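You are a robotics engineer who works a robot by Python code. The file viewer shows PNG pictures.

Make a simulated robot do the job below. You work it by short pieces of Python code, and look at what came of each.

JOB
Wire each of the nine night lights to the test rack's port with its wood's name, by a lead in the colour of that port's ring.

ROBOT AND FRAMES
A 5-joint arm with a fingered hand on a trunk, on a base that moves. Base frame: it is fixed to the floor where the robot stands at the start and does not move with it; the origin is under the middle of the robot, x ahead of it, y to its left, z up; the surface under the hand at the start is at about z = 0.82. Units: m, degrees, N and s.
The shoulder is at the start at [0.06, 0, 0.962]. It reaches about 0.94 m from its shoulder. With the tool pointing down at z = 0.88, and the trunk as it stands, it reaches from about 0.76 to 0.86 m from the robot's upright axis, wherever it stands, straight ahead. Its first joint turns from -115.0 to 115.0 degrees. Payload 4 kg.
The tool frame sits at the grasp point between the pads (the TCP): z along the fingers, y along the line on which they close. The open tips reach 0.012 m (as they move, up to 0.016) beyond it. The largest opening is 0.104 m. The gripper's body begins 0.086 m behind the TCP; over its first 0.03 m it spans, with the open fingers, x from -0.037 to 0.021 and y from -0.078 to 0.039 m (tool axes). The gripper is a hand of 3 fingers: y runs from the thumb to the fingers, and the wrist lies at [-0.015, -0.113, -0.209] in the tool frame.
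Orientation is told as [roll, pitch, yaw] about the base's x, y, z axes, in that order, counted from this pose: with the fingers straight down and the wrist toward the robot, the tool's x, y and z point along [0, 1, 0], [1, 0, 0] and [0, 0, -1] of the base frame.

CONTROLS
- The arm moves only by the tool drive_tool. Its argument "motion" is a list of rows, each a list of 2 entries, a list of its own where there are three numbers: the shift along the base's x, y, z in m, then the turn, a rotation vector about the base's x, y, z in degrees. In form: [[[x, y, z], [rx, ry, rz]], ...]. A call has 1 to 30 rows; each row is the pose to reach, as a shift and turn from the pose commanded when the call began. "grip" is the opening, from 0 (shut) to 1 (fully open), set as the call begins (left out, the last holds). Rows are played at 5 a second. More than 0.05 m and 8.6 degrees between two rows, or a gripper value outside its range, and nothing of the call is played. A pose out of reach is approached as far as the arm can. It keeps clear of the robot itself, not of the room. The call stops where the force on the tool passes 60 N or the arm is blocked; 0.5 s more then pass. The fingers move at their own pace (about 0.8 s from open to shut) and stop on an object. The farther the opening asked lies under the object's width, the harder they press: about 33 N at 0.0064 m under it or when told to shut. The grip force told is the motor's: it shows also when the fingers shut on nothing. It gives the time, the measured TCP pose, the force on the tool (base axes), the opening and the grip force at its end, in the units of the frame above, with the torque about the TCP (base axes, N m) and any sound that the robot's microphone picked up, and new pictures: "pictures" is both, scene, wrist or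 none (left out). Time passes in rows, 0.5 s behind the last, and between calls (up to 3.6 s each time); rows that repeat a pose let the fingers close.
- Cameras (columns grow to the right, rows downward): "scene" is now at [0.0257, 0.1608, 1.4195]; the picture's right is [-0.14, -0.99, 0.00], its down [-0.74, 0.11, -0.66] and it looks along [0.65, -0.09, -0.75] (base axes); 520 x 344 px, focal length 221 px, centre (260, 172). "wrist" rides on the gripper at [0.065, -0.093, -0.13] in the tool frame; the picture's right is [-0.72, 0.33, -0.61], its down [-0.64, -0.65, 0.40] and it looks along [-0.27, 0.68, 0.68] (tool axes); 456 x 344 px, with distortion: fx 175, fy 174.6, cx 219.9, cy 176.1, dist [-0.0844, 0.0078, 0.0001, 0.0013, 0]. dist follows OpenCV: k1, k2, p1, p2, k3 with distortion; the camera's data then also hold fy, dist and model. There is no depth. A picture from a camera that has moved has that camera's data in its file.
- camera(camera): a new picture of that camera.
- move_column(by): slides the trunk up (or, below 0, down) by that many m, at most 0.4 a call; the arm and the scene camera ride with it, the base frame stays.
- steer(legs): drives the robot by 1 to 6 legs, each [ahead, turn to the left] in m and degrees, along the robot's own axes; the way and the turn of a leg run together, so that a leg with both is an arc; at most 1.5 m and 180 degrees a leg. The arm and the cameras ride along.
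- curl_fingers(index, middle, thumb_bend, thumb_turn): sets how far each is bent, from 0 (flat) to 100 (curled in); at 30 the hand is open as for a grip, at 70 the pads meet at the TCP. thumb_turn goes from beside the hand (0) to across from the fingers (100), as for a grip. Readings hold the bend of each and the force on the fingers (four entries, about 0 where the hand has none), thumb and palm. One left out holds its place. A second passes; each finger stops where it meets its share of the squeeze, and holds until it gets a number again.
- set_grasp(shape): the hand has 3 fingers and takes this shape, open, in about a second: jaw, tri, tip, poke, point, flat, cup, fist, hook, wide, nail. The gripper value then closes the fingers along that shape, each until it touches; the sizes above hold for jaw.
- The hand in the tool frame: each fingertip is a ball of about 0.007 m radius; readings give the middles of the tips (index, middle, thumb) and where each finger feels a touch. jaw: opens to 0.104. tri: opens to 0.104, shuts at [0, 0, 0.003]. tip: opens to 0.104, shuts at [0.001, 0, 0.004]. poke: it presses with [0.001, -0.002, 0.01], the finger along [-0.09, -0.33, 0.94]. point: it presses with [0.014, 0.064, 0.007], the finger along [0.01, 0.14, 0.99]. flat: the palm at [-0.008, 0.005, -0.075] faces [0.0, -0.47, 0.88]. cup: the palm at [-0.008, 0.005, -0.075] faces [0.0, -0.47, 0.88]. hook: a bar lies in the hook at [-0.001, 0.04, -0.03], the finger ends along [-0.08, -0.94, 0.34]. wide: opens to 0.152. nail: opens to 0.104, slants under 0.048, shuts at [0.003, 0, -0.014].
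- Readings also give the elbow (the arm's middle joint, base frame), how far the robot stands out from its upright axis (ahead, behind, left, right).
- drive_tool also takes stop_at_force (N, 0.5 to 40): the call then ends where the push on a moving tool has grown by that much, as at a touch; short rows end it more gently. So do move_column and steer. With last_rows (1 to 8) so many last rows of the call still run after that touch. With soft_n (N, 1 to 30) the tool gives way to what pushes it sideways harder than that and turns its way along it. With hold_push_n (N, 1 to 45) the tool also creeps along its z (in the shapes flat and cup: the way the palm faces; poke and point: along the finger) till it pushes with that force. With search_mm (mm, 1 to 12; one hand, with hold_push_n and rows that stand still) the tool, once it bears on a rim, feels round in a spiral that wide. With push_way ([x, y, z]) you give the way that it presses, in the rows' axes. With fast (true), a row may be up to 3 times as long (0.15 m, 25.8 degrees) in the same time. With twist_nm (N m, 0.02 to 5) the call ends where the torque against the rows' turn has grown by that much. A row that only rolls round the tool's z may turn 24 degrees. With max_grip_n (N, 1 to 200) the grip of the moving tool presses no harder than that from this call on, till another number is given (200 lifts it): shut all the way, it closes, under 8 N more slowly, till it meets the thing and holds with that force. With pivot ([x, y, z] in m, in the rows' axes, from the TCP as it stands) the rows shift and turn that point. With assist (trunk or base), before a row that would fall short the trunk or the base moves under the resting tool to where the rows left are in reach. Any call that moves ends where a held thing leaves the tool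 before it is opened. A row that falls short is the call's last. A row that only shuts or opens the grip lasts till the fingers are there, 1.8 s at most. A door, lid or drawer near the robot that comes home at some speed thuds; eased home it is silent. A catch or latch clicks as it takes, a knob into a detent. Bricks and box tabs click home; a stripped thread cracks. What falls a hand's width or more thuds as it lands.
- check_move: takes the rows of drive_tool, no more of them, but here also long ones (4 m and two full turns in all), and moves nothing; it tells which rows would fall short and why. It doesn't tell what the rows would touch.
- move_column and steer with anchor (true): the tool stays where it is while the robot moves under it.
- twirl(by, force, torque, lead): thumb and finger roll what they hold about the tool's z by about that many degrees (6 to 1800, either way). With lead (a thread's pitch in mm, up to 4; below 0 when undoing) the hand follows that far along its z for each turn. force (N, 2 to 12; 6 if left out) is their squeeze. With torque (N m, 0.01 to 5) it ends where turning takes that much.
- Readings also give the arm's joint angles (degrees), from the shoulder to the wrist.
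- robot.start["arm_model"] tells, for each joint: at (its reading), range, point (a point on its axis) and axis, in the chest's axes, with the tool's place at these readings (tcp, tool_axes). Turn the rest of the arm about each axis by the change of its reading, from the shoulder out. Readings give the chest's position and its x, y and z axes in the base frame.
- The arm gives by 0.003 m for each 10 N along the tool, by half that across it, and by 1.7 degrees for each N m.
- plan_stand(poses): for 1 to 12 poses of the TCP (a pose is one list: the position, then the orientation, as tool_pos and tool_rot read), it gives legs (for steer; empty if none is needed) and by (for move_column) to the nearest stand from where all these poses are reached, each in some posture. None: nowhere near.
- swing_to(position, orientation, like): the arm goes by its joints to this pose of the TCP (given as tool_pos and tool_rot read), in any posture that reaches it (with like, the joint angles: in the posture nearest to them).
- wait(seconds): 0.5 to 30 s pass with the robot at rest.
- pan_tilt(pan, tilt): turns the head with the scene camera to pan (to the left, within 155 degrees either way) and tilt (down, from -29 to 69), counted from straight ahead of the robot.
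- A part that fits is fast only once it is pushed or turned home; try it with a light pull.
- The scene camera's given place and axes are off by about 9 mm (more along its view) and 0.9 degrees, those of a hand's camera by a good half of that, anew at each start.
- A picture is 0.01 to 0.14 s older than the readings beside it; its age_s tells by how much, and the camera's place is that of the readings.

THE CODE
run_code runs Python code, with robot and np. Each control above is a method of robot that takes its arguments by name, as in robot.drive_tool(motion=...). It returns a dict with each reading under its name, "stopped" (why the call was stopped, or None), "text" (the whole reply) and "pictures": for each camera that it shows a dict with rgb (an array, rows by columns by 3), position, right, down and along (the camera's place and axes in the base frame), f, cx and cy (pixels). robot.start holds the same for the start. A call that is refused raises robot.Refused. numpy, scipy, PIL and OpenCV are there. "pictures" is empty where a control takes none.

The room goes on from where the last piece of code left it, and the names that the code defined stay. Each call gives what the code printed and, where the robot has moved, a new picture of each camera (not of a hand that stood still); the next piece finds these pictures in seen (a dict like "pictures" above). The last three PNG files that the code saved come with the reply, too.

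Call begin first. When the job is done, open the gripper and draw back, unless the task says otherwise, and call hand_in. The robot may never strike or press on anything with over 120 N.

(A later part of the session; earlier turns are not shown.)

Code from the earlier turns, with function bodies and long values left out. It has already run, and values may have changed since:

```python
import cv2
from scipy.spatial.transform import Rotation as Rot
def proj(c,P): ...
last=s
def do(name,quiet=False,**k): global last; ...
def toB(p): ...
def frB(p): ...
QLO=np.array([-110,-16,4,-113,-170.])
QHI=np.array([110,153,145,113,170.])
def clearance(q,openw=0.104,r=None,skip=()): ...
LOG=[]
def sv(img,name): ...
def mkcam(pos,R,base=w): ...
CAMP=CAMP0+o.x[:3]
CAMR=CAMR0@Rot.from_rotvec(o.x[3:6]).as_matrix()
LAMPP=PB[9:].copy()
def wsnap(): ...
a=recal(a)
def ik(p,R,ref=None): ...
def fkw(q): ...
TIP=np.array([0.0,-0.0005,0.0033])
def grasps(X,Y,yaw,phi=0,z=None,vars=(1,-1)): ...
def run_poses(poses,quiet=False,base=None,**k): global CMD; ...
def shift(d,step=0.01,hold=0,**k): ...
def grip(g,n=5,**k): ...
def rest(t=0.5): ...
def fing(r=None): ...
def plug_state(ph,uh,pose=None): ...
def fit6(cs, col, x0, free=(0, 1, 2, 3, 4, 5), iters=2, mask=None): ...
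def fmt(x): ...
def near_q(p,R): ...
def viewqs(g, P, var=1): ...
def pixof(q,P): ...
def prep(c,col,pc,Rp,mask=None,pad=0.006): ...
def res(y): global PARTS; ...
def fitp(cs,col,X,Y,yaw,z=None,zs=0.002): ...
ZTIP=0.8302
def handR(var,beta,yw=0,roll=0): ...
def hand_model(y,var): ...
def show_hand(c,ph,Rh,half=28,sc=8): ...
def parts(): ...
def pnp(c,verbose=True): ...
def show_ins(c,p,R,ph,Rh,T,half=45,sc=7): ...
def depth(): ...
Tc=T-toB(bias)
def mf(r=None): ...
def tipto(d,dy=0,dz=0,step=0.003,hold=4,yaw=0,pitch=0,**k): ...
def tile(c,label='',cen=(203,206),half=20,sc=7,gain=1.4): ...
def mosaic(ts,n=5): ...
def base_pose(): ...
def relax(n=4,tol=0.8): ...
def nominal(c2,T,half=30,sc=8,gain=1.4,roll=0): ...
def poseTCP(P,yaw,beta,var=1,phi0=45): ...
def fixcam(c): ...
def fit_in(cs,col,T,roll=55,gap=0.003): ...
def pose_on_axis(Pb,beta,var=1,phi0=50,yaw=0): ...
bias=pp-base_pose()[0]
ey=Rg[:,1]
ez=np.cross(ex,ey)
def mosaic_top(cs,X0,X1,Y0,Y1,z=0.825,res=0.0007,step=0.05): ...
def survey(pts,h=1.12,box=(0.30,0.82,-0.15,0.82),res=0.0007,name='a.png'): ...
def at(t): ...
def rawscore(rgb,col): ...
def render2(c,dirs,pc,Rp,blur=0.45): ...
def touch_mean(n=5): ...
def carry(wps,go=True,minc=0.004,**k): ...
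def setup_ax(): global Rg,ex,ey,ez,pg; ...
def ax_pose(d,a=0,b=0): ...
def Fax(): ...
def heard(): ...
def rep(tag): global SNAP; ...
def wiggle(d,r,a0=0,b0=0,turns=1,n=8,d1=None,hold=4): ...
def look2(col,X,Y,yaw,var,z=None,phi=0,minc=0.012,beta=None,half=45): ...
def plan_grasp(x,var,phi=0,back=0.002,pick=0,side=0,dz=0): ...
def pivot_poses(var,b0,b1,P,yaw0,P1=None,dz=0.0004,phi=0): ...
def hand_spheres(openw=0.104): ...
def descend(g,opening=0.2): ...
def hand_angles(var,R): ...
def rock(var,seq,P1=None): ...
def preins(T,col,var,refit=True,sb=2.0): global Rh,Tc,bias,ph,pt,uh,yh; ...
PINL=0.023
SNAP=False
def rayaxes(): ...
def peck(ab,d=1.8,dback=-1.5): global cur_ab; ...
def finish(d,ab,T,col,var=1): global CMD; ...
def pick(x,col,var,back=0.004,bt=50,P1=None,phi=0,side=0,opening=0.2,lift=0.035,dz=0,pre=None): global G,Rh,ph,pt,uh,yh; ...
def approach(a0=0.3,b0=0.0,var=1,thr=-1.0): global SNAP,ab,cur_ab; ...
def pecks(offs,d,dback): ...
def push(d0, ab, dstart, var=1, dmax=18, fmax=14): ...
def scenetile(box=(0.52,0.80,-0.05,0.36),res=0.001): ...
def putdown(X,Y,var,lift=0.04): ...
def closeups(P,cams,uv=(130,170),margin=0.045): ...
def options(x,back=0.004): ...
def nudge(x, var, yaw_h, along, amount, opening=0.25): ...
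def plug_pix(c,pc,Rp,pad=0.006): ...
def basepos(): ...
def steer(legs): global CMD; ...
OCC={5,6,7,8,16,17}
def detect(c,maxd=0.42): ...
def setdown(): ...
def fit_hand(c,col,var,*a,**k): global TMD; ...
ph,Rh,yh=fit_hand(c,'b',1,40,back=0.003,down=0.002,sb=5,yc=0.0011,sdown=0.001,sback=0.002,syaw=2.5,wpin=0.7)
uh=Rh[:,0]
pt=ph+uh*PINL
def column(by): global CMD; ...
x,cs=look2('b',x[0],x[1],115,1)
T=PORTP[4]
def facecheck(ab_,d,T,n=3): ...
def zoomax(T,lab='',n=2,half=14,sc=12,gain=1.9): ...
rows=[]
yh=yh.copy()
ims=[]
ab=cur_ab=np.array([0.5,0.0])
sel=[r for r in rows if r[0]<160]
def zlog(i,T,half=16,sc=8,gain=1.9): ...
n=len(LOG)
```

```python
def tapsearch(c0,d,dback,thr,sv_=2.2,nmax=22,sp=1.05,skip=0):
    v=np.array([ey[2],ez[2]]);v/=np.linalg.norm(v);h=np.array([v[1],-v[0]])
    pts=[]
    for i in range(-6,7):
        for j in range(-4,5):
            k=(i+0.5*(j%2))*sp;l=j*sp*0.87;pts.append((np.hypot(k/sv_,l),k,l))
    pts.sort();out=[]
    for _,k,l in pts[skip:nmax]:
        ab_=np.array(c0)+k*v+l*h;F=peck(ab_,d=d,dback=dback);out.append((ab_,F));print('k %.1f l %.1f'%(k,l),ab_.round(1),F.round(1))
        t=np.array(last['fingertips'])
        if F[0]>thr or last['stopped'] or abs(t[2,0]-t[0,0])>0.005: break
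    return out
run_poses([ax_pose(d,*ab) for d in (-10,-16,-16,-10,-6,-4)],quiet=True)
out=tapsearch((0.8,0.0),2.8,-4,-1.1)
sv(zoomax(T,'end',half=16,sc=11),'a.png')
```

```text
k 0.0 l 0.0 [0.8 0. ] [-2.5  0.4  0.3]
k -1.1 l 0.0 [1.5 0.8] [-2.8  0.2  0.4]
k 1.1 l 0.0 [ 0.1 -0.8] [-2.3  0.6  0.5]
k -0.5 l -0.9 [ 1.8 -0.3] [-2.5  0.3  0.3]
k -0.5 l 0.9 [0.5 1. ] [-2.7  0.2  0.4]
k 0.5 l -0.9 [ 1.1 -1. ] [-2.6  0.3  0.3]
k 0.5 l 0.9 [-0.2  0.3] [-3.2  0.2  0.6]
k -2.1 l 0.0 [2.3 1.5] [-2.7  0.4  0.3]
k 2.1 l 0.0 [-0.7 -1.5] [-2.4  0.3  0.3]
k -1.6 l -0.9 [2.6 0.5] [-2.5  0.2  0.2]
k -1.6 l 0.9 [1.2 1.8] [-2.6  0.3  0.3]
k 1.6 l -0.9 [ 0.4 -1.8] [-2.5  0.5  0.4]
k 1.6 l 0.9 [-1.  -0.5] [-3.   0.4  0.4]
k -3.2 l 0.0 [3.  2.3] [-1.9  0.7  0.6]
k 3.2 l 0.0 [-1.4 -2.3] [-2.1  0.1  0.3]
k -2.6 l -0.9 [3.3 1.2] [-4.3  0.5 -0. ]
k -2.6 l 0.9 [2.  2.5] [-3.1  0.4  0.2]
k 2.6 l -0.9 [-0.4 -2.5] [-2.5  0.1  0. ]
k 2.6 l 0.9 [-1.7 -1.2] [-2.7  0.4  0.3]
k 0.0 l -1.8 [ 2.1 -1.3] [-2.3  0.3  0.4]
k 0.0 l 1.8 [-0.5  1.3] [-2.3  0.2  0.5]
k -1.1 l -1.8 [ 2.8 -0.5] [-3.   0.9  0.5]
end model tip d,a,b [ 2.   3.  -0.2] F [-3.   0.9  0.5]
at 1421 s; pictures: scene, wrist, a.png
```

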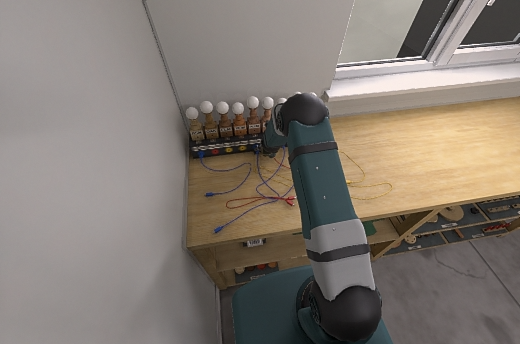

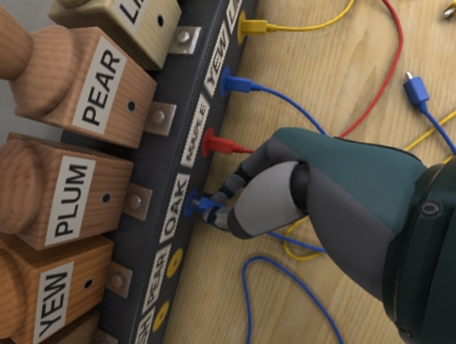

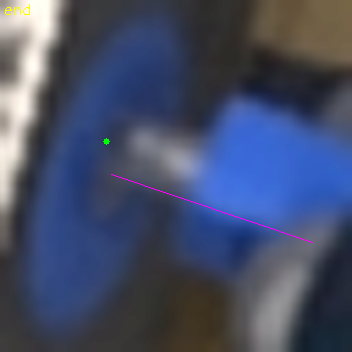

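```python
def fixray(s):
    global pt,uh,Rh,ph
    ray=pt-CAMP;ray/=np.linalg.norm(ray);p2=pt-ray*s/1000;u2=p2-ph;u2/=np.linalg.norm(u2)
    r=np.cross(uh,u2);Rh=Rot.from_rotvec(r/np.linalg.norm(r)*np.arcsin(np.linalg.norm(r))).as_matrix()@Rh;uh=Rh[:,0];pt=p2;ph=pt-uh*PINL
    print('axis',uh.round(3),'beta %.1f yaw %.1f'%(np.degrees(np.arctan2(uh[2],uh[0])),np.degrees(np.arcsin(uh[1]))))
run_poses([ax_pose(d,*cur_ab) for d in (0,-4,-10,-16,-20,-20)],quiet=True)
fixray(4.3)
pl=carry([[Tc[0]-0.02,Tc[1],Tc[2],0,0]],quiet=True,minc=0.002);rest()
im=preins(T,'b',1,refit=False);setup_ax()
ims=[];ab=cur_ab=np.array([0.3,-0.2])
run_poses([ax_pose(d,*ab) for d in (-14,-10,-7,-5)],quiet=True)
for d in (-3,-1,0,1,2):
    run_poses([ax_pose(d,*ab)]*5,quiet=True);ims.append(zoomax(T,str(d),half=16,sc=9,n=1))
    if Fax()[0]<-2: break
sv(np.hstack(ims),'a.png')
```

```text
axis [ 0.867 -0.068  0.493] beta 29.6 yaw -3.9
4 rows; end q [ -0.9  54.6  87.9  16.8 113.9] {'table': 0.015, 'left': 0.287, 'back': 0.196, 'rack': 0.036, 'lamps': 0.062, 'sill': 0.356}
touch mm [[1.2, 5.8, 3.3], [1.1, -6.3, 2.6]]
pnp [2, 3, 12, 4, 13, 14] shift mm [-0.774  -1.3846 -0.1704] deg [-0.092   0.1109  0.0165] res px 0.5
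tip-target mm [-20.7  -0.1  -0.1] axis [ 1.     0.002 -0.003]
-3 model tip d,a,b [-2.6  0.3  0.2] F [-0.2  0.1  0.1]
-1 model tip d,a,b [-0.6  0.6  0.2] F [0.  0.4 0.1]
0 model tip d,a,b [0.4 0.8 0.2] F [ 0.  -0.1 -0.1]
1 model tip d,a,b [1.2 1.  0.4] F [-1.5  0.7  0.7]
2 model tip d,a,b [1.9 1.  0. ] F [-2.5  0.3  0.3]
at 1432 s; pictures: scene, wrist, a.png
```

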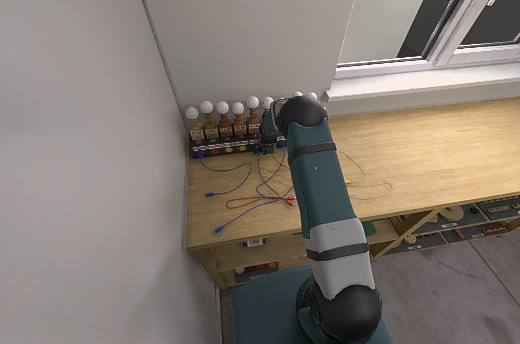

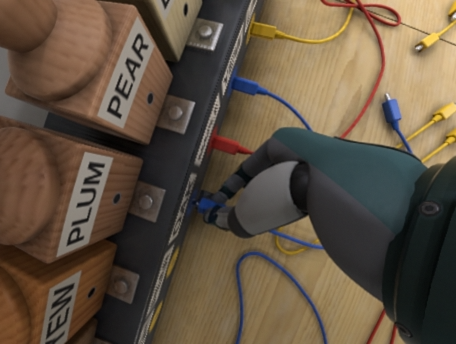

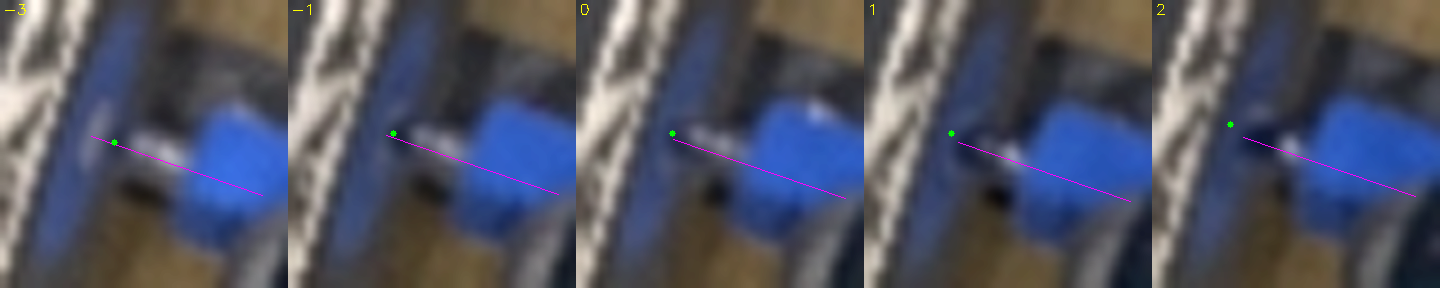

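```python
out=tapsearch((0.3,0.0),2.0,-4,-1.1,nmax=21)
sv(zoomax(T,'end',half=16,sc=11),'a.png')
```

```text
k 0.0 l 0.0 [0.3 0. ] [-2.1  0.8  0.6]
k -1.1 l 0.0 [1.  0.8] [-2.4  0.5  0.3]
k 1.1 l 0.0 [-0.4 -0.8] [-2.4  1.2  0.7]
k -0.5 l -0.9 [ 1.3 -0.2] [-2.7  0.4  0.2]
k -0.5 l 0.9 [-0.  1.] [-2.4  1.1  0.1]
k 0.5 l -0.9 [ 0.6 -1. ] [-2.9  0.8  0.6]
k 0.5 l 0.9 [-0.7  0.2] [-2.8  1.1  0.2]
k -2.1 l 0.0 [1.7 1.5] [-2.3 -0.4 -0.2]
k 2.1 l 0.0 [-1.1 -1.5] [-5.   0.5 -0.3]
k -1.6 l -0.9 [2.  0.5] [-2.4 -0.3  0.5]
k -1.6 l 0.9 [0.7 1.8] [-2.3  0.2 -0.2]
k 1.6 l -0.9 [-0.1 -1.8] [-4.4  0.9 -0.4]
k 1.6 l 0.9 [-1.4 -0.5] [-2.7  0.6 -0. ]
k -3.2 l 0.0 [2.4 2.3] [-2.6  0.5 -0.2]
k 3.2 l 0.0 [-1.8 -2.3] [-4.7  0.1 -0.4]
k -2.6 l -0.9 [2.8 1.3] [-4.9  0.4 -0.3]
k -2.6 l 0.9 [1.4 2.5] [-1.4  0.2 -0.3]
k 2.6 l -0.9 [-0.8 -2.5] [-3.2  0.1 -0.1]
k 2.6 l 0.9 [-2.2 -1.3] [-4.  -0.   0.2]
k 0.0 l -1.8 [ 1.6 -1.2] [-3.6  0.5  0.1]
k 0.0 l 1.8 [-1.   1.2] [-1.8  1.4  0.3]
end model tip d,a,b [ 2.  -0.8  0.5] F [-1.8  1.4  0.3]
at 1489 s; pictures: scene, wrist, a.png
```

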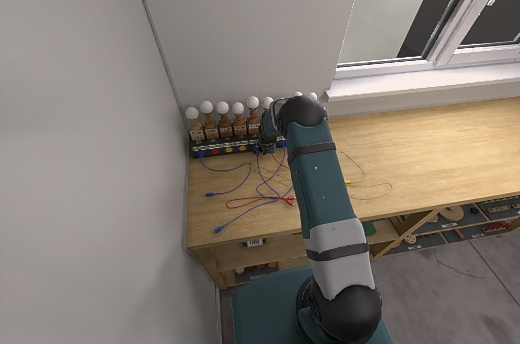

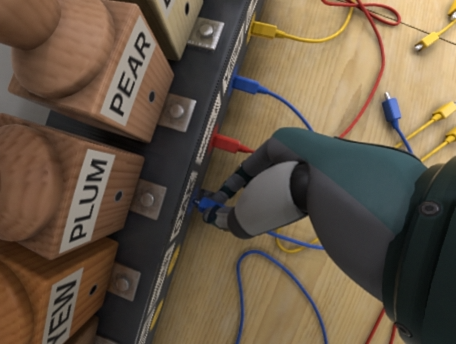

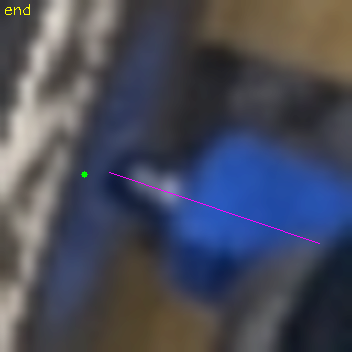

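```python
ab=np.array([1.4,1.2]);F=peck(ab,d=2.0,dback=-4);rep('p')
d,im=push(0.0,ab,2,1);sv(im,'a.png');print(d,SNAP)
```

```text
p F [-3.4  0.1 -0.1] at [0.2 3.5 0.4] gf 12.1 idx [3.1 9.1 4.9] th [-0.5 -8.2  2.3]  
d3.0 F [-3.  -0.8  0.2] at [2.6 1.9 0.9] gf 13.6 idx [0.7 8.9 4.4] th [ 1.  -9.6  1.9]  
d4.0 F [-3.   0.5  0.1] at [2.8 3.6 1.1] gf 12.8 idx [ 1.4 10.5  3.7] th [ 0.  -8.1  1.7]  
d5.0 F [-3.5  0.8 -0.1] at [3.8 4.2 0.9] gf 18.3 idx [1.6 9.3 4. ] th [-0.6 -8.   1.9]  
d6.0 F [-5.4  0.6 -0.3] at [4.8 4.1 0.7] gf 18.2 idx [1.6 9.3 4. ] th [-0.6 -8.   1.9]  
d7.0 F [-6.2  0.2 -0.2] at [5.3 3.3 0.6] gf 23.8 idx [0.5 9.  3.4] th [-0.6 -8.   1.9]  
d8.0 F [-6.4  0.1  0.4] at [5.7 2.9 0.5] gf 23.7 idx [0.5 9.  3.4] th [-0.6 -8.   1.9]  
d9.0 F [-6.3  0.3  0.1] at [7.8 3.1 0.9] gf 31.0 idx [0.9 8.1 3. ] th [-0.6 -8.   1.9]  
d10.0 F [-4.2  0.7  0. ] at [8.1 2.9 0.7] gf 30.9 idx [0.9 8.1 3. ] th [-0.6 -8.   1.9]  
d11.0 F [-3.8  0.4 -0.4] at [9.7 3.3 1. ] gf 30.7 idx [1.3 8.4 3.3] th [-0.6 -8.   1.9] heard: snap 
11 True
at 1527 s; pictures: scene, wrist, a.png
```

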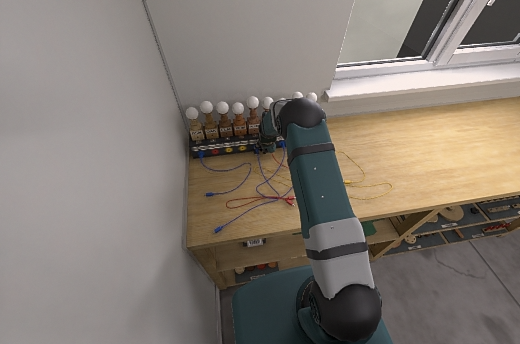

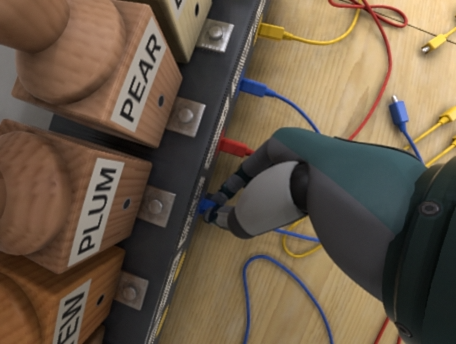

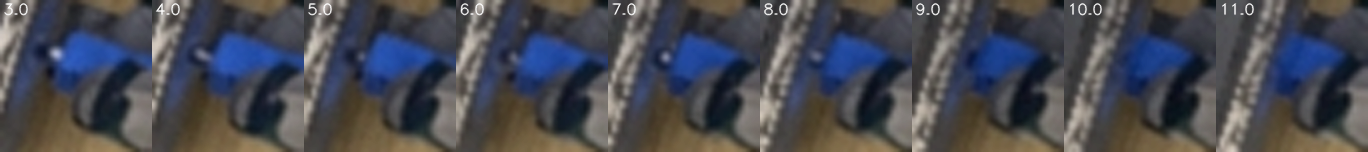

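```python
im=finish(d+0.9,ab,T,'b',1);sv(im,'a.png');OCC.add(4)
```

```text
home F [-6.4  1.1 -0.5] at [10.   3.2  0.9] gf 31.2 idx [0.6 9.3 2.3] th [-0.6 -8.   1.9]  
pull 7.1 F [2.4 0.7 0.5] at [8.5 3.  1.4] gf 31.0 idx [1.1 7.3 2.7] th [ 1.7 -8.8  3.1]  
neutral F [ 0.3  0.2 -0.2] at [8.8 3.  1.5] gf 30.7 idx [1.1 7.3 2.7] th [ 1.7 -8.8  3.1]  
  w 0.0233 gf 0.1 ff [0.0, 0.1, 0.0, 0.0, 0.1, 0.1] tips [-0.0004, 0.0178, 0.0043] [0.0001, -0.0183, 0.0031] touch None F [ 0.4  0.  -0.4] 
seated: gap -0.3 mm  dY -0.2 dZ 0.6 yaw -0.3 pitch 2.9 roll 40.9 rms 0.087
at 1537 s; pictures: scene, wrist, a.png
```

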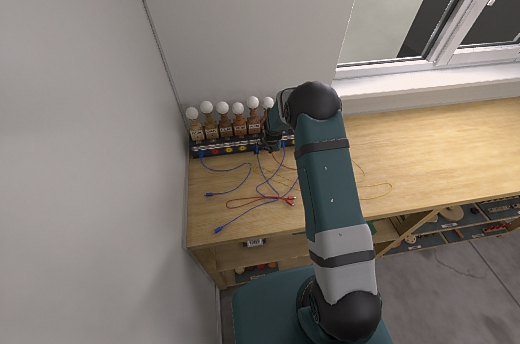

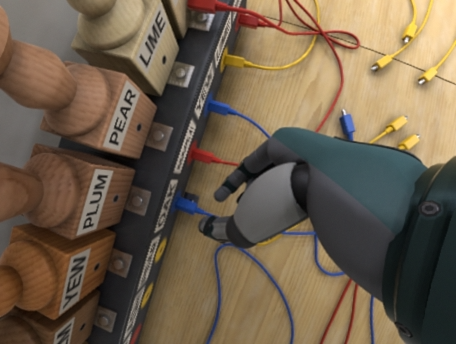

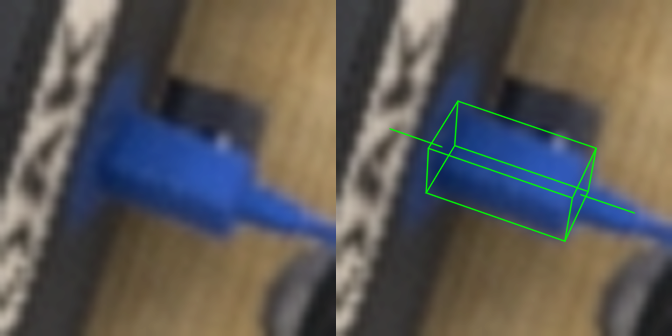

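```python
shift([-0.04,0,0.06],step=0.02,quiet=True)
cs=survey([(0.58,0.62),(0.52,0.42),(0.55,0.2)],box=(0.30,0.82,-0.05,0.82))
```

```text
at 1546 s; pictures: scene, wrist, a.png
```

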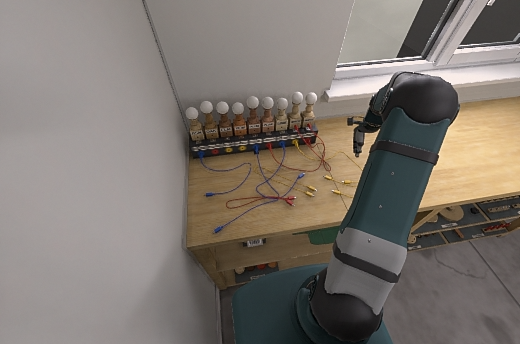

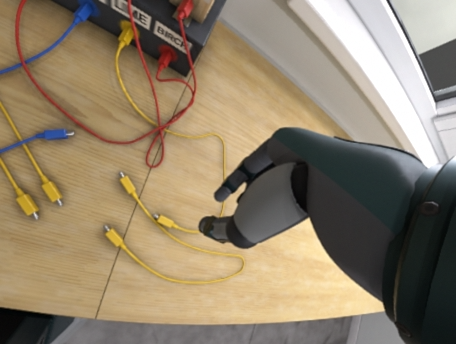

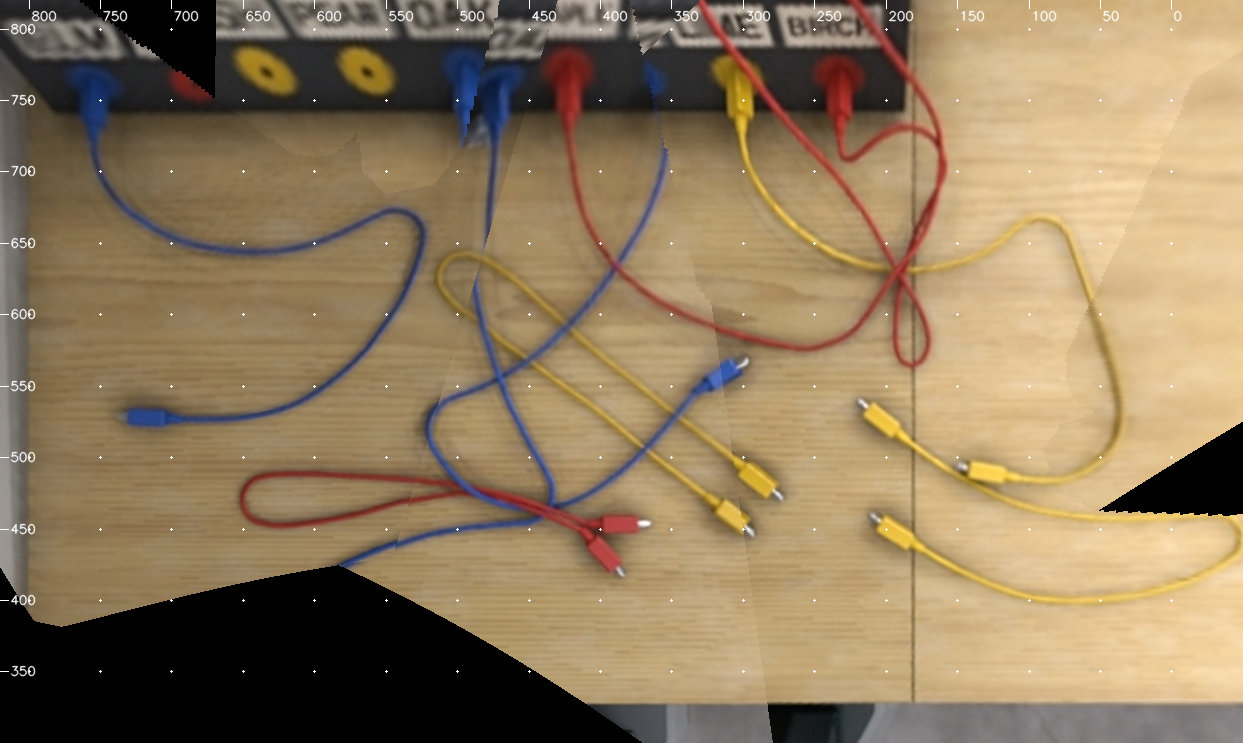

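```python
def yawprior(A,var,beta,n):
    v=A[0]-A[1];v0=np.array([0.0009,0.012,0.0009]);w=n/(n+6.0);v=v*w+v0*(1-w)*v[1]/0.012
    ys=np.linspace(-20,20,161);return ys[np.argmin([abs(handR(var,beta,y_,0)[:,0]@v) for y_ in ys])]
def preins(T,col,var,refit=True,sb=4.0,n=8):
    global ph,Rh,uh,pt,Tc,bias,yh
    A=touch_mean(n);c=wsnap()
    p,R,ob=pnp(c)
    if refit:
        ex_=np.zeros((344,456),np.uint8)
        if T[2]<0.88:
            cc=mkcam(p+R@CAMP,R@CAMR)
            ring=proj(cc,frB(np.array([T+[0,0.018*np.cos(t),0.018*np.sin(t)] for t in np.linspace(0,6.28,20)])))
            cv2.fillConvexPoly(ex_,cv2.convexHull(np.round(ring).astype(np.int32)),1)
        y0=yawprior(A,var,yh[3],n);print('yaw prior',y0)
        ph,Rh,yh=fit_hand(c,col,var,yh[3],back=yh[0],down=yh[2],sb=sb if var==1 else min(sb,2.0),yc=A[:,1].mean(),sback=0.001,sdown=0.0005,wpin=0.0,yaw0=y0 if var==1 else yh[4],syaw=0.7 if var==1 else 4,excl=ex_>0)
        uh=Rh[:,0];pt=ph+uh*PINL
    print('tip-target mm',((toB(p+R@pt)-T)*1000).round(1),'axis',toB(R@uh).round(3))
    bp=base_pose();bias=p+R@pt-(bp[0]+bp[1]@pt);Tc=T-toB(bias)
    return show_ins(c,p,R,ph,Rh,T,34,8)
# check on the picture of the last grip
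A=np.array([[1.1,5.9,3.2],[0,-6.2,2.1]])/1000;y0=yawprior(A,1,35,8);print(y0)
_=fit_hand(LOG[364] if False else [c for c in LOG if c['rgb'].shape[1]==456 and c.get('state') and abs(c['state'].get('t',0)-1349)<1.0][-1],'b',1,38,back=0.002,down=0.002,sb=6,yc=-0.0002,sback=0.001,sdown=0.0005,wpin=0,yaw0=y0,syaw=0.7)
print('truth tip about',(pt*1000+np.array([0.49,0,-0.87])*1.2-np.array([0,1.4,0])).round(1))
x,cs=look2('r',0.427,0.398,-125,-1);options(x)
```

```text
6.75
in hand: back 2.0 y 0.1 down 1.5 beta 33.6 yaw 6.5 roll 0.0 rms 0.081 pin tip [20.9 -2.5 18.3]
truth tip about [21.2 -2.9 15.6]
Traceback (most recent call last):
  File "code139", line 24, in <module>
    x,cs=look2('r',0.427,0.398,-125,-1);options(x)
         ~~~~~^^^^^^^^^^^^^^^^^^^^^^^^^
  File "code57", line 4, in look2
    g=[g for g in grasps(X,Y,yaw,phi,z=ZTIP,vars=(var,)) if g['ok']][0]
      ~~~~~~~~~~~~~~~~~~~~~~~~~~~~~~~~~~~~~~~~~~~~~~~~~~~~~~~~~~~~~~^^^
IndexError: list index out of range
at 1546 s; pictures: none, as the robot has not moved
```

```python
for X,Y,yw in [(0.427,0.398,-125),(0.452,0.385,-88)]:
    for g in grasps(X,Y,yw,0,z=ZTIP): print(X,Y,yw,g['var'],round(g['beta']),None if g['q'] is None else g['q'].round(1),g['ok'])
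print(QLO,QHI)
```

```text
0.427 0.398 -125 1 31 [   1.3   63.    83.6   80.4 -134.8] True
0.427 0.398 -125 -1 -20 [ 11.7  42.9 145.2 -49.4  30.8] False
0.452 0.385 -88 1 -6 [  7.2  55.3  91.8  70.3 169.5] True
0.452 0.385 -88 -1 8 [  9.2  39.7 137.9 -35.3 -13. ] True
[-110.  -16.    4. -113. -170.] [110. 153. 145. 113. 170.]
at 1546 s; pictures: none, as the robot has not moved
```

```python
x,cs=look2('y',0.49,0.13,85,1);options(x)
for be in (33,40,45,50):
    P,R,phi=poseTCP(LAMPP[6]-[0.018,0,0],0,be,1);print(be,round(phi,1),ik(P,R).round(1),{k:round(v,3) for k,v in clearance(ik(P,R),0.014).items()})
```

```text
0.4887 0.1303 0.8267 yaw 80.8 pitch 0.3 roll -9.5 rms 0.305
-8 [(1, -24, np.True_), (-1, 18, np.True_)]
0 [(1, -20, np.True_), (-1, 22, np.True_)]
8 [(1, -16, np.True_), (-1, 26, False)]
33 37.6 [  9.8  54.5  75.4  23.9 101.4] {'table': 0.087, 'left': 0.311, 'back': 0.143, 'rack': 0.003, 'lamps': 0.009, 'sill': 0.224}
40 39.2 [  9.6  53.   81.1  14.6 106.5] {'table': 0.087, 'left': 0.31, 'back': 0.143, 'rack': 0.003, 'lamps': 0.008, 'sill': 0.231}
45 40.9 [  9.5  52.4  84.5   8.2 110.5] {'table': 0.084, 'left': 0.31, 'back': 0.143, 'rack': 0.003, 'lamps': 0.008, 'sill': 0.234}
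50 42.9 [  9.3  52.2  87.4   2.2 114.9] {'table': 0.08, 'left': 0.31, 'back': 0.143, 'rack': 0.003, 'lamps': 0.008, 'sill': 0.237}
at 1550 s; pictures: scene, wrist, a.png
```

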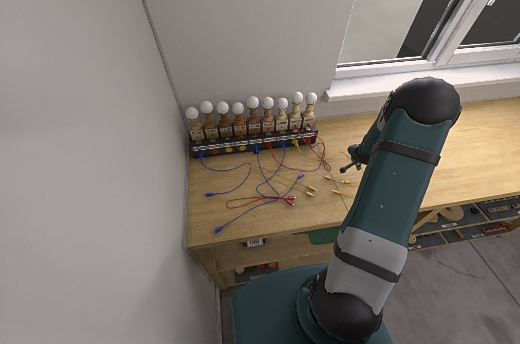

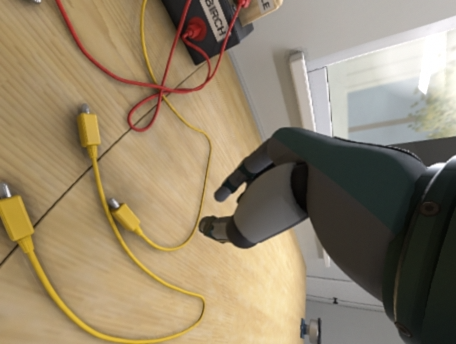

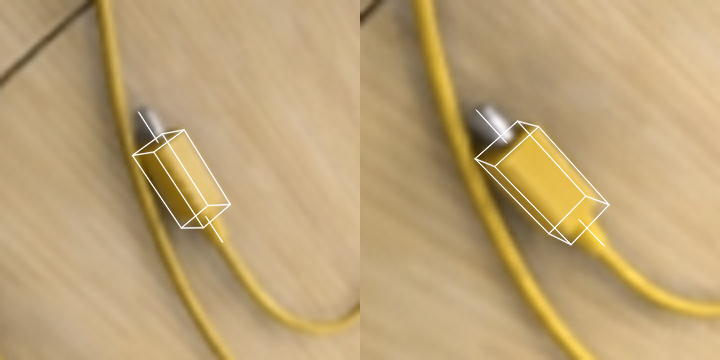

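```python
shift([0,0,0.06],step=0.02,quiet=True)
x,cs=look2('r',0.453,0.385,-88,-1,half=60);options(x)
```

```text
0.4521 0.3882 0.8262 yaw -86.9 pitch 5.0 roll 4.4 rms 0.321
-8 [(1, -8, np.True_), (-1, 7, np.True_)]
0 [(1, -7, np.True_), (-1, 8, np.True_)]
8 [(1, -6, np.True_), (-1, 10, np.True_)]
at 1554 s; pictures: scene, wrist, a.png
```

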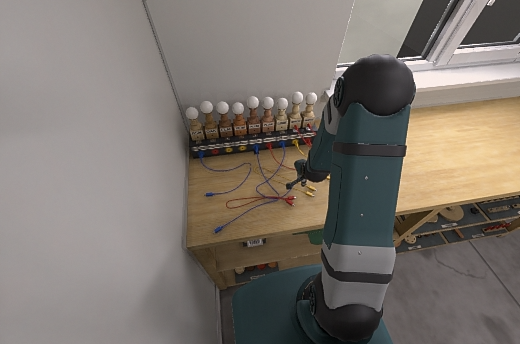

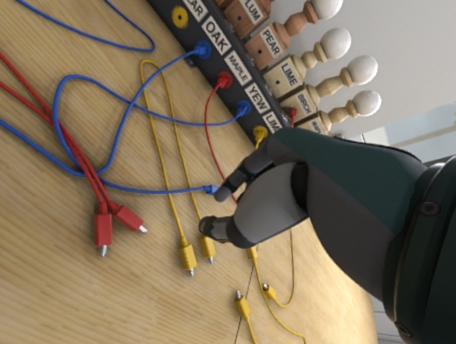

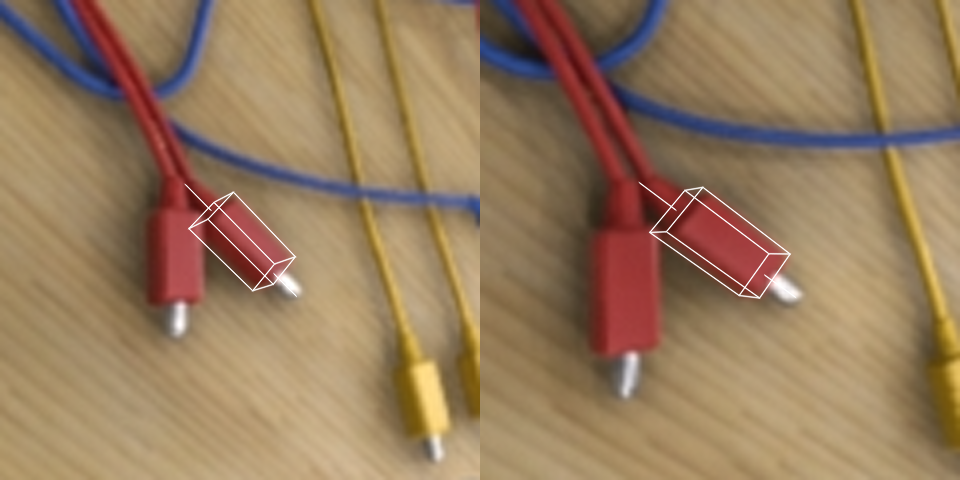

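```python
def slide(x,var,back,side,dvec,opening=0.2,n=None):
    g=plan_grasp(x,var,back=back,side=side);z=descend(g,opening)
    t0=tile(wsnap(),cen=(210,208),half=40,sc=4,gain=1.2)
    if z>ZTIP+0.0035: print('STOPPED HIGH');return t0
    u=np.array([np.cos(x[3]),np.sin(x[3])]);p,R=base_pose()
    if side: run_poses([fkw(ik(p+frB([u[1]*side,-u[0]*side,0.0005]),R))]*2,quiet=True)
    grip(0.0,n=7,max_grip_n=5,quiet=True);fing();p,R=base_pose()
    n=n or int(np.linalg.norm(dvec)/0.006)+1
    run_poses([fkw(ik(p+frB([dvec[0]*t,dvec[1]*t,0.001]),R)) for t in np.arange(1,n+1)/n],stop_at_force=4,quiet=True);rest()
    t1=tile(wsnap(),cen=(210,208),half=40,sc=4,gain=1.2)
    grip(0.2,n=5,quiet=True);shift([0,0,0.03],quiet=True);return np.hstack([t0,t1])
x[:2]=[0.4522,0.3872]
im=slide(x,-1,-0.008,0.004,[0.0,-0.030]);sv(im,'b.png')
x,cs=look2('r',0.452,0.357,-90,-1,half=60);options(x)
```

```text
grasp beta 9.1 [  9.7  39.9 137.1 -35.  -15. ] {'table': 0.002, 'left': 0.308, 'back': 0.41, 'rack': 0.243, 'lamps': 0.277, 'sill': 0.464}
t 1557.9 pos [0.5475, 0.2349, 0.8316] rot [-9.1, -0.1, -13.7] F [0.0, 1.0, -0.3] w 0.0207 gf 11.2 q [  9.7  40.8 136.7 -35.7 -14.8] stopped stopped in row 9: the force on the tool changed by as much as was asked; the commanded pose now lies on the row's line, as far along as the tool got
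tips at [0.4579 0.3799 0.8273] target 0.4566 0.3794
  w 0.0207 gf 11.2 ff [5.2, 0.0, 0.1, 0.0, 5.2, 0.1] tips [0.001, 0.0102, 0.0021] [-0.0005, -0.0111, 0.0009] touch [[0.0013, 0.0063, 0.0022], None, [0.0008, -0.0064, 0.002]] F [-0.3  1.  -0.3] 
t 1559.0 pos [0.5424, 0.235, 0.8339] rot [-9.2, -0.1, -13.8] F [0.5, -1.1, 0.5] w 0.0224 gf 0.1 q [  9.9  40.5 137.5 -36.2 -14.9] stopped stopped in row 2: the held thing left the tool; the commanded pose is now the measured one
  w 0.0074 gf 5.0 ff [4.3, 0.0, 0.1, 0.1, 4.3, 0.1] tips [0.001, 0.0105, 0.0036] [0.0004, -0.0135, 0.0027] touch [[0.0007, 0.0051, 0.0044], None, [-0.0003, -0.0073, 0.0033]] F [-0.1 -0.3  0.5] 
0.4508 0.3452 0.8256 yaw -96.9 pitch 1.3 roll 7.0 rms 0.073
-8 [(1, -4, np.False_), (-1, 4, np.True_)]
0 [(1, -3, np.False_), (-1, 5, np.True_)]
8 [(1, -3, np.False_), (-1, 6, np.True_)]
at 1570 s; pictures: scene, wrist, b.png, a.png
```

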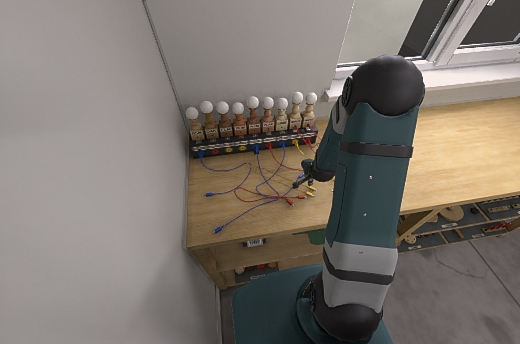

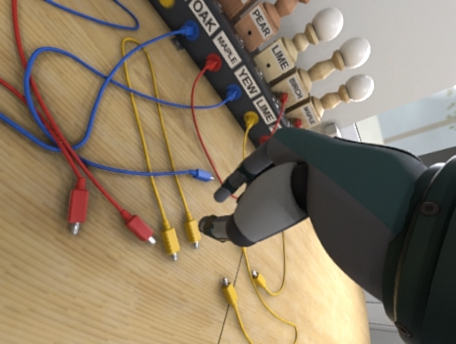

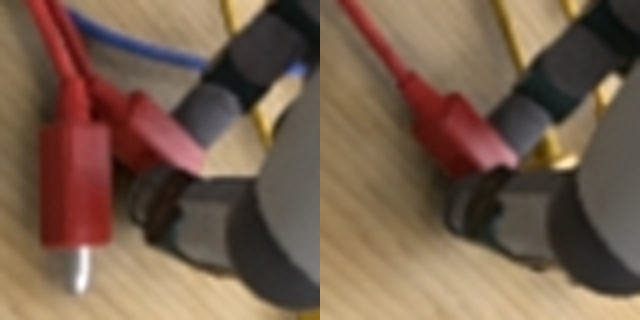

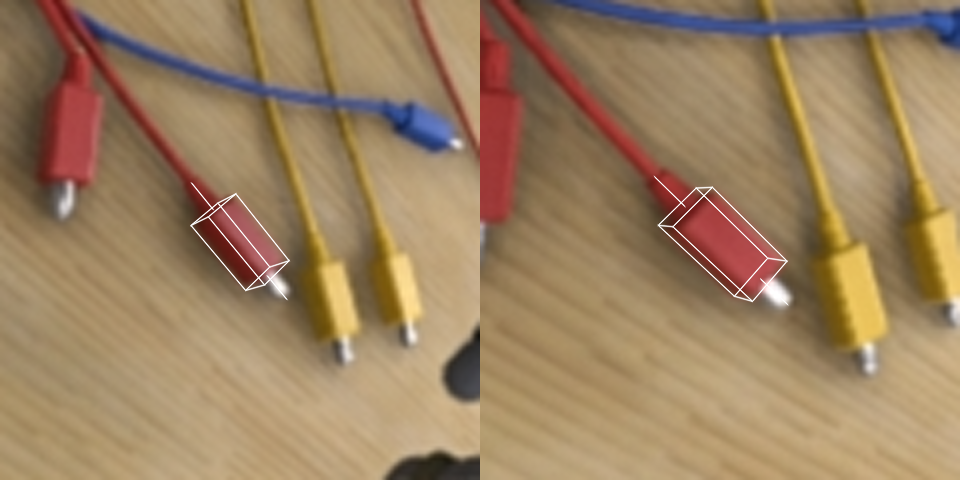

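```python
im=pick(x,'r',-1,back=0.004,bt=48,pre=(0.432,0.342));sv(im,'a.png')
```

```text
grasp beta 5.1 [ 14.5  39.8 136.8 -33.9  -8.4] {'table': 0.002, 'left': 0.314, 'back': 0.413, 'rack': 0.246, 'lamps': 0.28, 'sill': 0.451}
tips at [0.4523 0.3493 0.8283] target 0.4513 0.3491
  w 0.0181 gf 0.1 ff [1.9, 0.0, 0.1, 0.1, 0.0, 0.0] tips [0.0005, 0.0181, 0.0057] [-0.0004, -0.018, 0.0027] touch [[0.0035, 0.0205, 0.0127], None, None] F [0.1 0.4 1.5] 
  w 0.0044 gf 4.2 ff [8.1, 0.0, 0.0, 0.1, 5.5, 0.1] tips [0.0017, 0.0103, 0.0052] [0.0003, -0.0139, 0.0025] touch [[0.003, 0.0078, 0.0071], None, [-0.0004, -0.0077, 0.0036]] F [0.3 0.7 1.9] 
yaw -98.6 {'table': 0.0, 'left': 0.315, 'back': 0.421, 'rack': 0.254, 'lamps': 0.288, 'sill': 0.455} [ 16.2  39.6 139.7 -36.6  -8.4]
  w 0.0044 gf 5.2 ff [8.9, 0.1, 0.0, 0.0, 5.4, 0.0] tips [0.0017, 0.0103, 0.0052] [0.0001, -0.0124, 0.0034] touch [[0.0017, 0.0075, 0.0078], None, [0.0001, -0.0069, 0.003]] F [1.5 0.6 3.6] 
yaw -55.7 {'table': -0.0, 'left': 0.313, 'back': 0.434, 'rack': 0.267, 'lamps': 0.301, 'sill': 0.466} [ 11.1  53.6 145.5 -76.8 -61.5]
Traceback (most recent call last):
  File "code144", line 1, in <module>
    im=pick(x,'r',-1,back=0.004,bt=48,pre=(0.432,0.342));sv(im,'a.png')
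  File "code72", line 13, in pick
    rock(var,[bt],P1=None if P1 is None else frB([P1[0],P1[1],(p+R@TIP)[2]+0.0006]));be=bt-5*np.sign(bt-be)
    ~~~~^^^^^^^^^^^^^^^^^^^^^^^^^^^^^^^^^^^^^^^^^^^^^^^^^^^^^^^^^^^^^^^^^^^^^^^^^^^^
  File "code64", line 14, in rock
    assert all(qok(ik(*o)) for o in pp) and min(v for k,v in mc.items() if k!='table')>0.002
           ^^^^^^^^^^^^^^^^^^^^^^^^^^^^^^^^^^^^^^^^^^^^^^^^^^^^^^^^^^^^^^^^^^^^^^^^^^^^^^^^^
AssertionError
at 1577 s; pictures: scene, wrist
```

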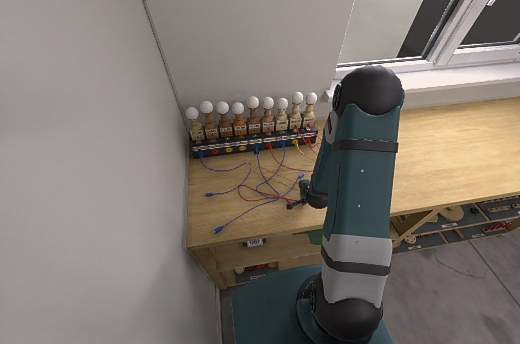

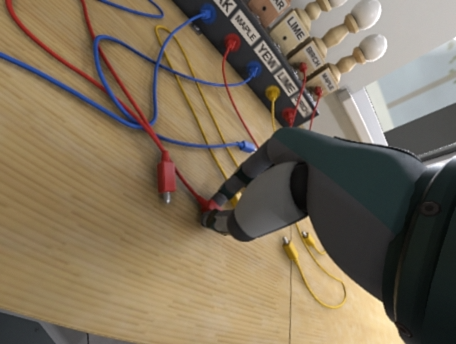

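```python
def pick2(col,var,bt,back=0.004,P1=None,lift=0.035,up=0.0):
    global ph,Rh,uh,pt,yh
    p,R=base_pose();be=hand_angles(var,R)[1]
    if up: run_poses([(p+[0,0,up],R)]*2,quiet=True);p,R=base_pose()
    t0=tile(wsnap(),cen=(210,208),half=24,sc=7,gain=1.2)
    rock(var,[bt],P1=None if P1 is None else frB([P1[0],P1[1],(p+R@TIP)[2]]));be=bt-5*np.sign(bt-be)
    grip(0.0,n=4,max_grip_n=12,quiet=True)
    t1=tile(wsnap(),cen=(210,208),half=24,sc=7,gain=1.2)
    shift([0,0,lift],step=0.007,quiet=True);A=touch_mean(4);fing();c=wsnap()
    ph,Rh,yh=fit_hand(c,col,var,be,back=back-0.001,down=0.002,sb=6,yc=A[:,1].mean(),sdown=0.001,sback=0.002,syaw=2.5 if var==-1 else 1,yaw0=0 if var==-1 else 6)
    uh=Rh[:,0];pt=ph+uh*PINL;print('plug',plug_state(pt,uh))
    return np.hstack([t0,t1,show_hand(c,ph,Rh,24,7)])
im=pick2('r',-1,46,P1=(0.437,0.341),up=0.0008);sv(im,'a.png')
```

```text
yaw -56.7 {'table': 0.0, 'left': 0.313, 'back': 0.434, 'rack': 0.267, 'lamps': 0.301, 'sill': 0.466} [ 11.3  51.8 144.8 -73.  -59.8]
  w 0.0038 gf 4.6 ff [4.7, 0.0, 0.0, 0.0, 4.3, 0.1] tips [0.0009, 0.0082, 0.0048] [0.0022, -0.0106, 0.0028] touch [[0.0009, 0.0062, 0.0042], None, [0.0008, -0.0067, 0.0033]] F [0.5 0.  2.4] 
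touch mm [[2.7, 6.2, 3.8], [3.2, -5.8, 3.4]]
  w 0.0027 gf 11.6 ff [11.2, 0.0, 0.0, 0.0, 11.0, 0.1] tips [0.0019, 0.0067, 0.0035] [0.0005, -0.0092, 0.0032] touch [[0.0024, 0.0065, 0.0039], None, [0.0008, -0.0054, 0.0036]] F [-0.6  0.3  0.1] 
in hand: back 5.9 y 0.2 down 2.0 beta 35.1 yaw 1.1 roll -2.0 rms 0.081 pin tip [-21.5   0.6  21.6]
plug [  0.4533   0.3181   0.8673 -55.62    10.8876]
at 1586 s; pictures: scene, wrist, a.png
```

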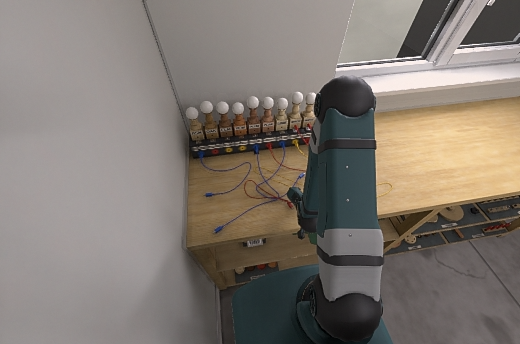

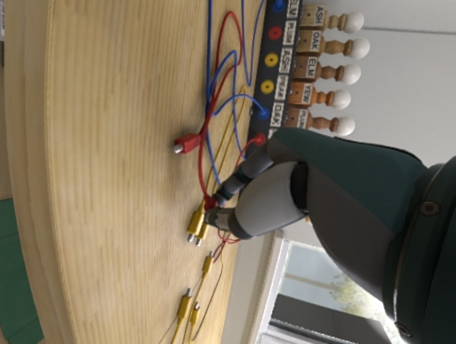

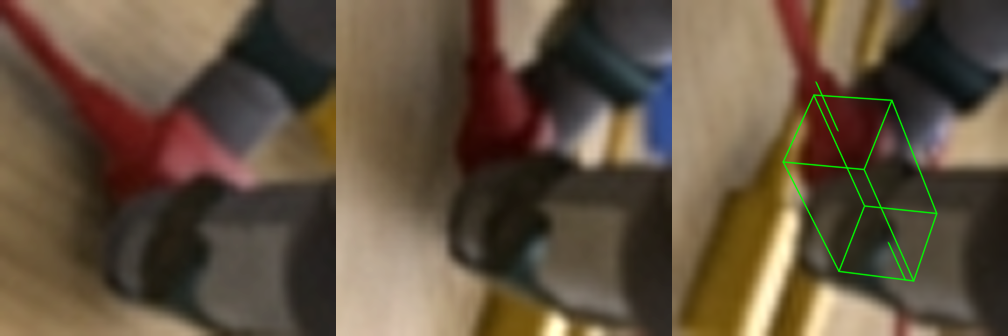

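```python
pl=carry([[0.445,0.25,0.872,-70,8],[0.425,0.10,0.872,-80,5]],stop=2.2,quiet=True);print(last['stopped']);fing()
a=scenetile((0.30,0.80,-0.15,0.82),0.0012)
pl=carry([[0.405,-0.08,0.872,-92,5]],stop=2.2,quiet=True);print(last['stopped']);fing()
sv(np.vstack([a,scenetile((0.30,0.80,-0.15,0.82),0.0012)]),'a.png')
```

```text
Traceback (most recent call last):
  File "code146", line 1, in <module>
    pl=carry([[0.445,0.25,0.872,-70,8],[0.425,0.10,0.872,-80,5]],stop=2.2,quiet=True);print(last['stopped']);fing()
  File "code53", line 5, in carry
    for w_ in wps: pl+=plan_plug(pt,uh,w_,start=pl[-1] if pl else None)
                       ~~~~~~~~~^^^^^^^^^^^^^^^^^^^^^^^^^^^^^^^^^^^^^^^
  File "code24", line 27, in plan_plug
    if not qok(ik(*o)): raise Exception('joint limit %s at %s'%(ik(*o),plug_state(ph,uh,o)))
                        ^^^^^^^^^^^^^^^^^^^^^^^^^^^^^^^^^^^^^^^^^^^^^^^^^^^^^^^^^^^^^^^^^^^^
Exception: joint limit [ 12.369   43.6073 148.21   -68.3331 -59.0095] at [  0.4524   0.3102   0.8679 -57.3     10.5502]
at 1586 s; pictures: none, as the robot has not moved
```

```python
r=do('move_column',by=0.08,anchor=True);CMD=None;fing();print(plug_state(pt,uh))
pl=carry([[0.455,0.25,0.872,-62,8],[0.43,0.10,0.872,-75,5]],stop=2.2,quiet=True);print(last['stopped']);fing()
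a=scenetile((0.30,0.80,-0.15,0.82),0.0012)
pl=carry([[0.405,-0.08,0.872,-92,5]],stop=2.2,quiet=True);print(last['stopped']);fing()
sv(np.vstack([a,scenetile((0.30,0.80,-0.15,0.82),0.0012)]),'a.png')
```

```text
t 1588.2 pos [0.5169, 0.2023, 0.8552] rot [-46.0, -0.1, 16.6] F [0.0, 0.1, 0.0] w 0.0027 gf 11.9 q [ 11.4  64.1 137.4 -77.8 -59.9] stopped None
  w 0.0027 gf 11.9 ff [10.8, 0.0, 0.0, 0.1, 10.7, 0.1] tips [0.0019, 0.0067, 0.0035] [0.0017, -0.0092, 0.0022] touch [[0.0021, 0.0061, 0.0031], None, [0.0022, -0.0053, 0.0025]] F [-0.   0.1  0. ] 
[  0.4549   0.3162   0.855  -55.7308  10.901 ]
19 rows; end q [ 36.8  52.4 124.8 -40.8 -66.7] {'table': 0.025, 'left': 0.316, 'back': 0.435, 'rack': 0.268, 'lamps': 0.301, 'sill': 0.42}
None
  w 0.0027 gf 12.3 ff [10.6, 0.0, 0.0, 0.0, 10.6, 0.0] tips [0.0019, 0.0067, 0.0035] [0.003, -0.0084, 0.0021] touch [[0.0022, 0.0065, 0.0042], None, [0.0021, -0.0058, 0.0032]] F [-0.9  0.   0. ] 
16 rows; end q [ 51.8  58.7 102.1 -25.9 -64.1] {'table': 0.041, 'left': 0.35, 'back': 0.443, 'rack': 0.278, 'lamps': 0.31, 'sill': 0.419}
None
  w 0.003 gf 12.1 ff [11.5, 0.1, 0.1, 0.1, 11.5, 0.0] tips [0.0019, 0.0067, 0.0035] [0.0007, -0.0088, 0.0012] touch [[0.003, 0.006, 0.004], None, [0.0004, -0.0057, 0.003]] F [-0.7 -0.5 -1.3]
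at 1605 s; pictures: scene, wrist, a.png
```

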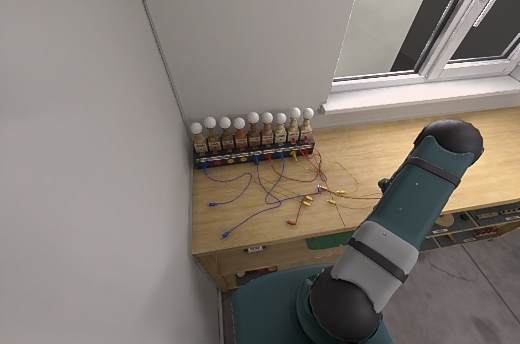

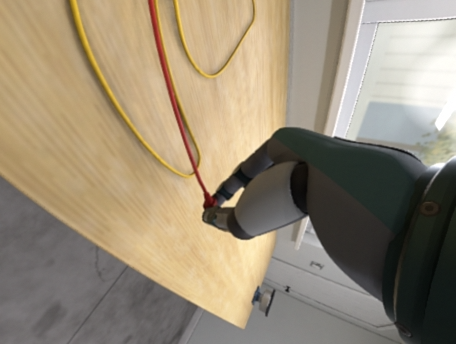

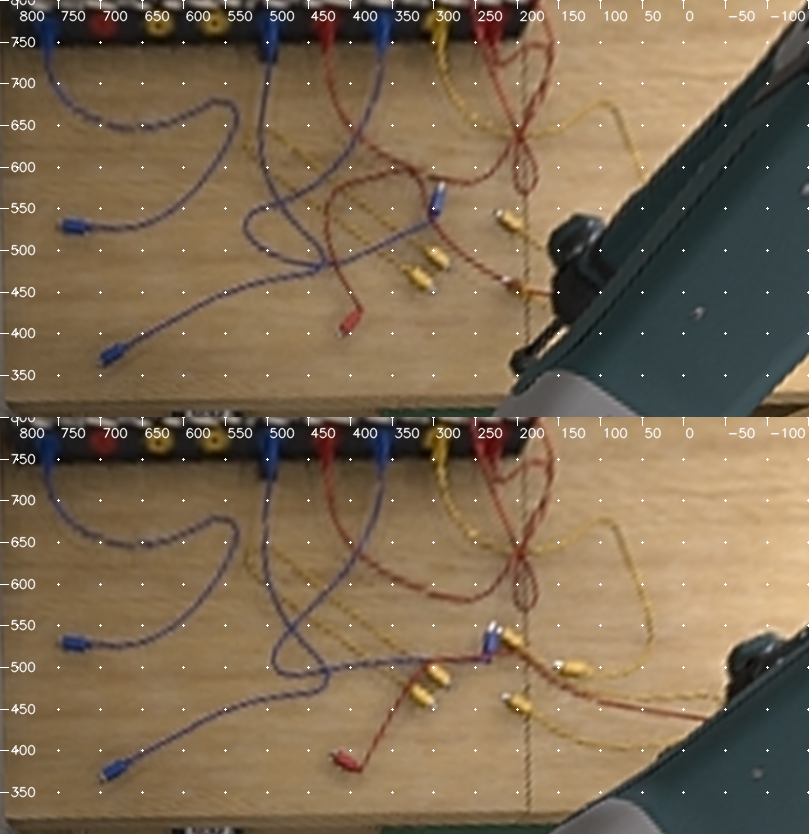

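```python
putdown(0.41,-0.04,-1)
shift([0,0,0.05],step=0.02,quiet=True)
cs=survey([(0.45,0.05),(0.50,0.25),(0.48,0.42)],h=1.08,box=(0.30,0.75,-0.15,0.62),res=0.0006)
sv(tile(cs[1],cen=(130,170),half=100,sc=4),'b.png')
```

```text
t 1609.4 pos [0.3837, -0.1516, 0.8322] rot [-35.3, 0.0, -29.8] F [0.5, -0.2, 0.7] w 0.003 gf 12.3 q [ 51.5  65.3 100.9 -35.6 -49.6] stopped stopped in row 7: the force on the tool changed by as much as was asked; the commanded pose now lies on the row's line, as far along as the tool got
put down yaw -103.4
at 1620 s; pictures: scene, wrist, a.png, b.png
```

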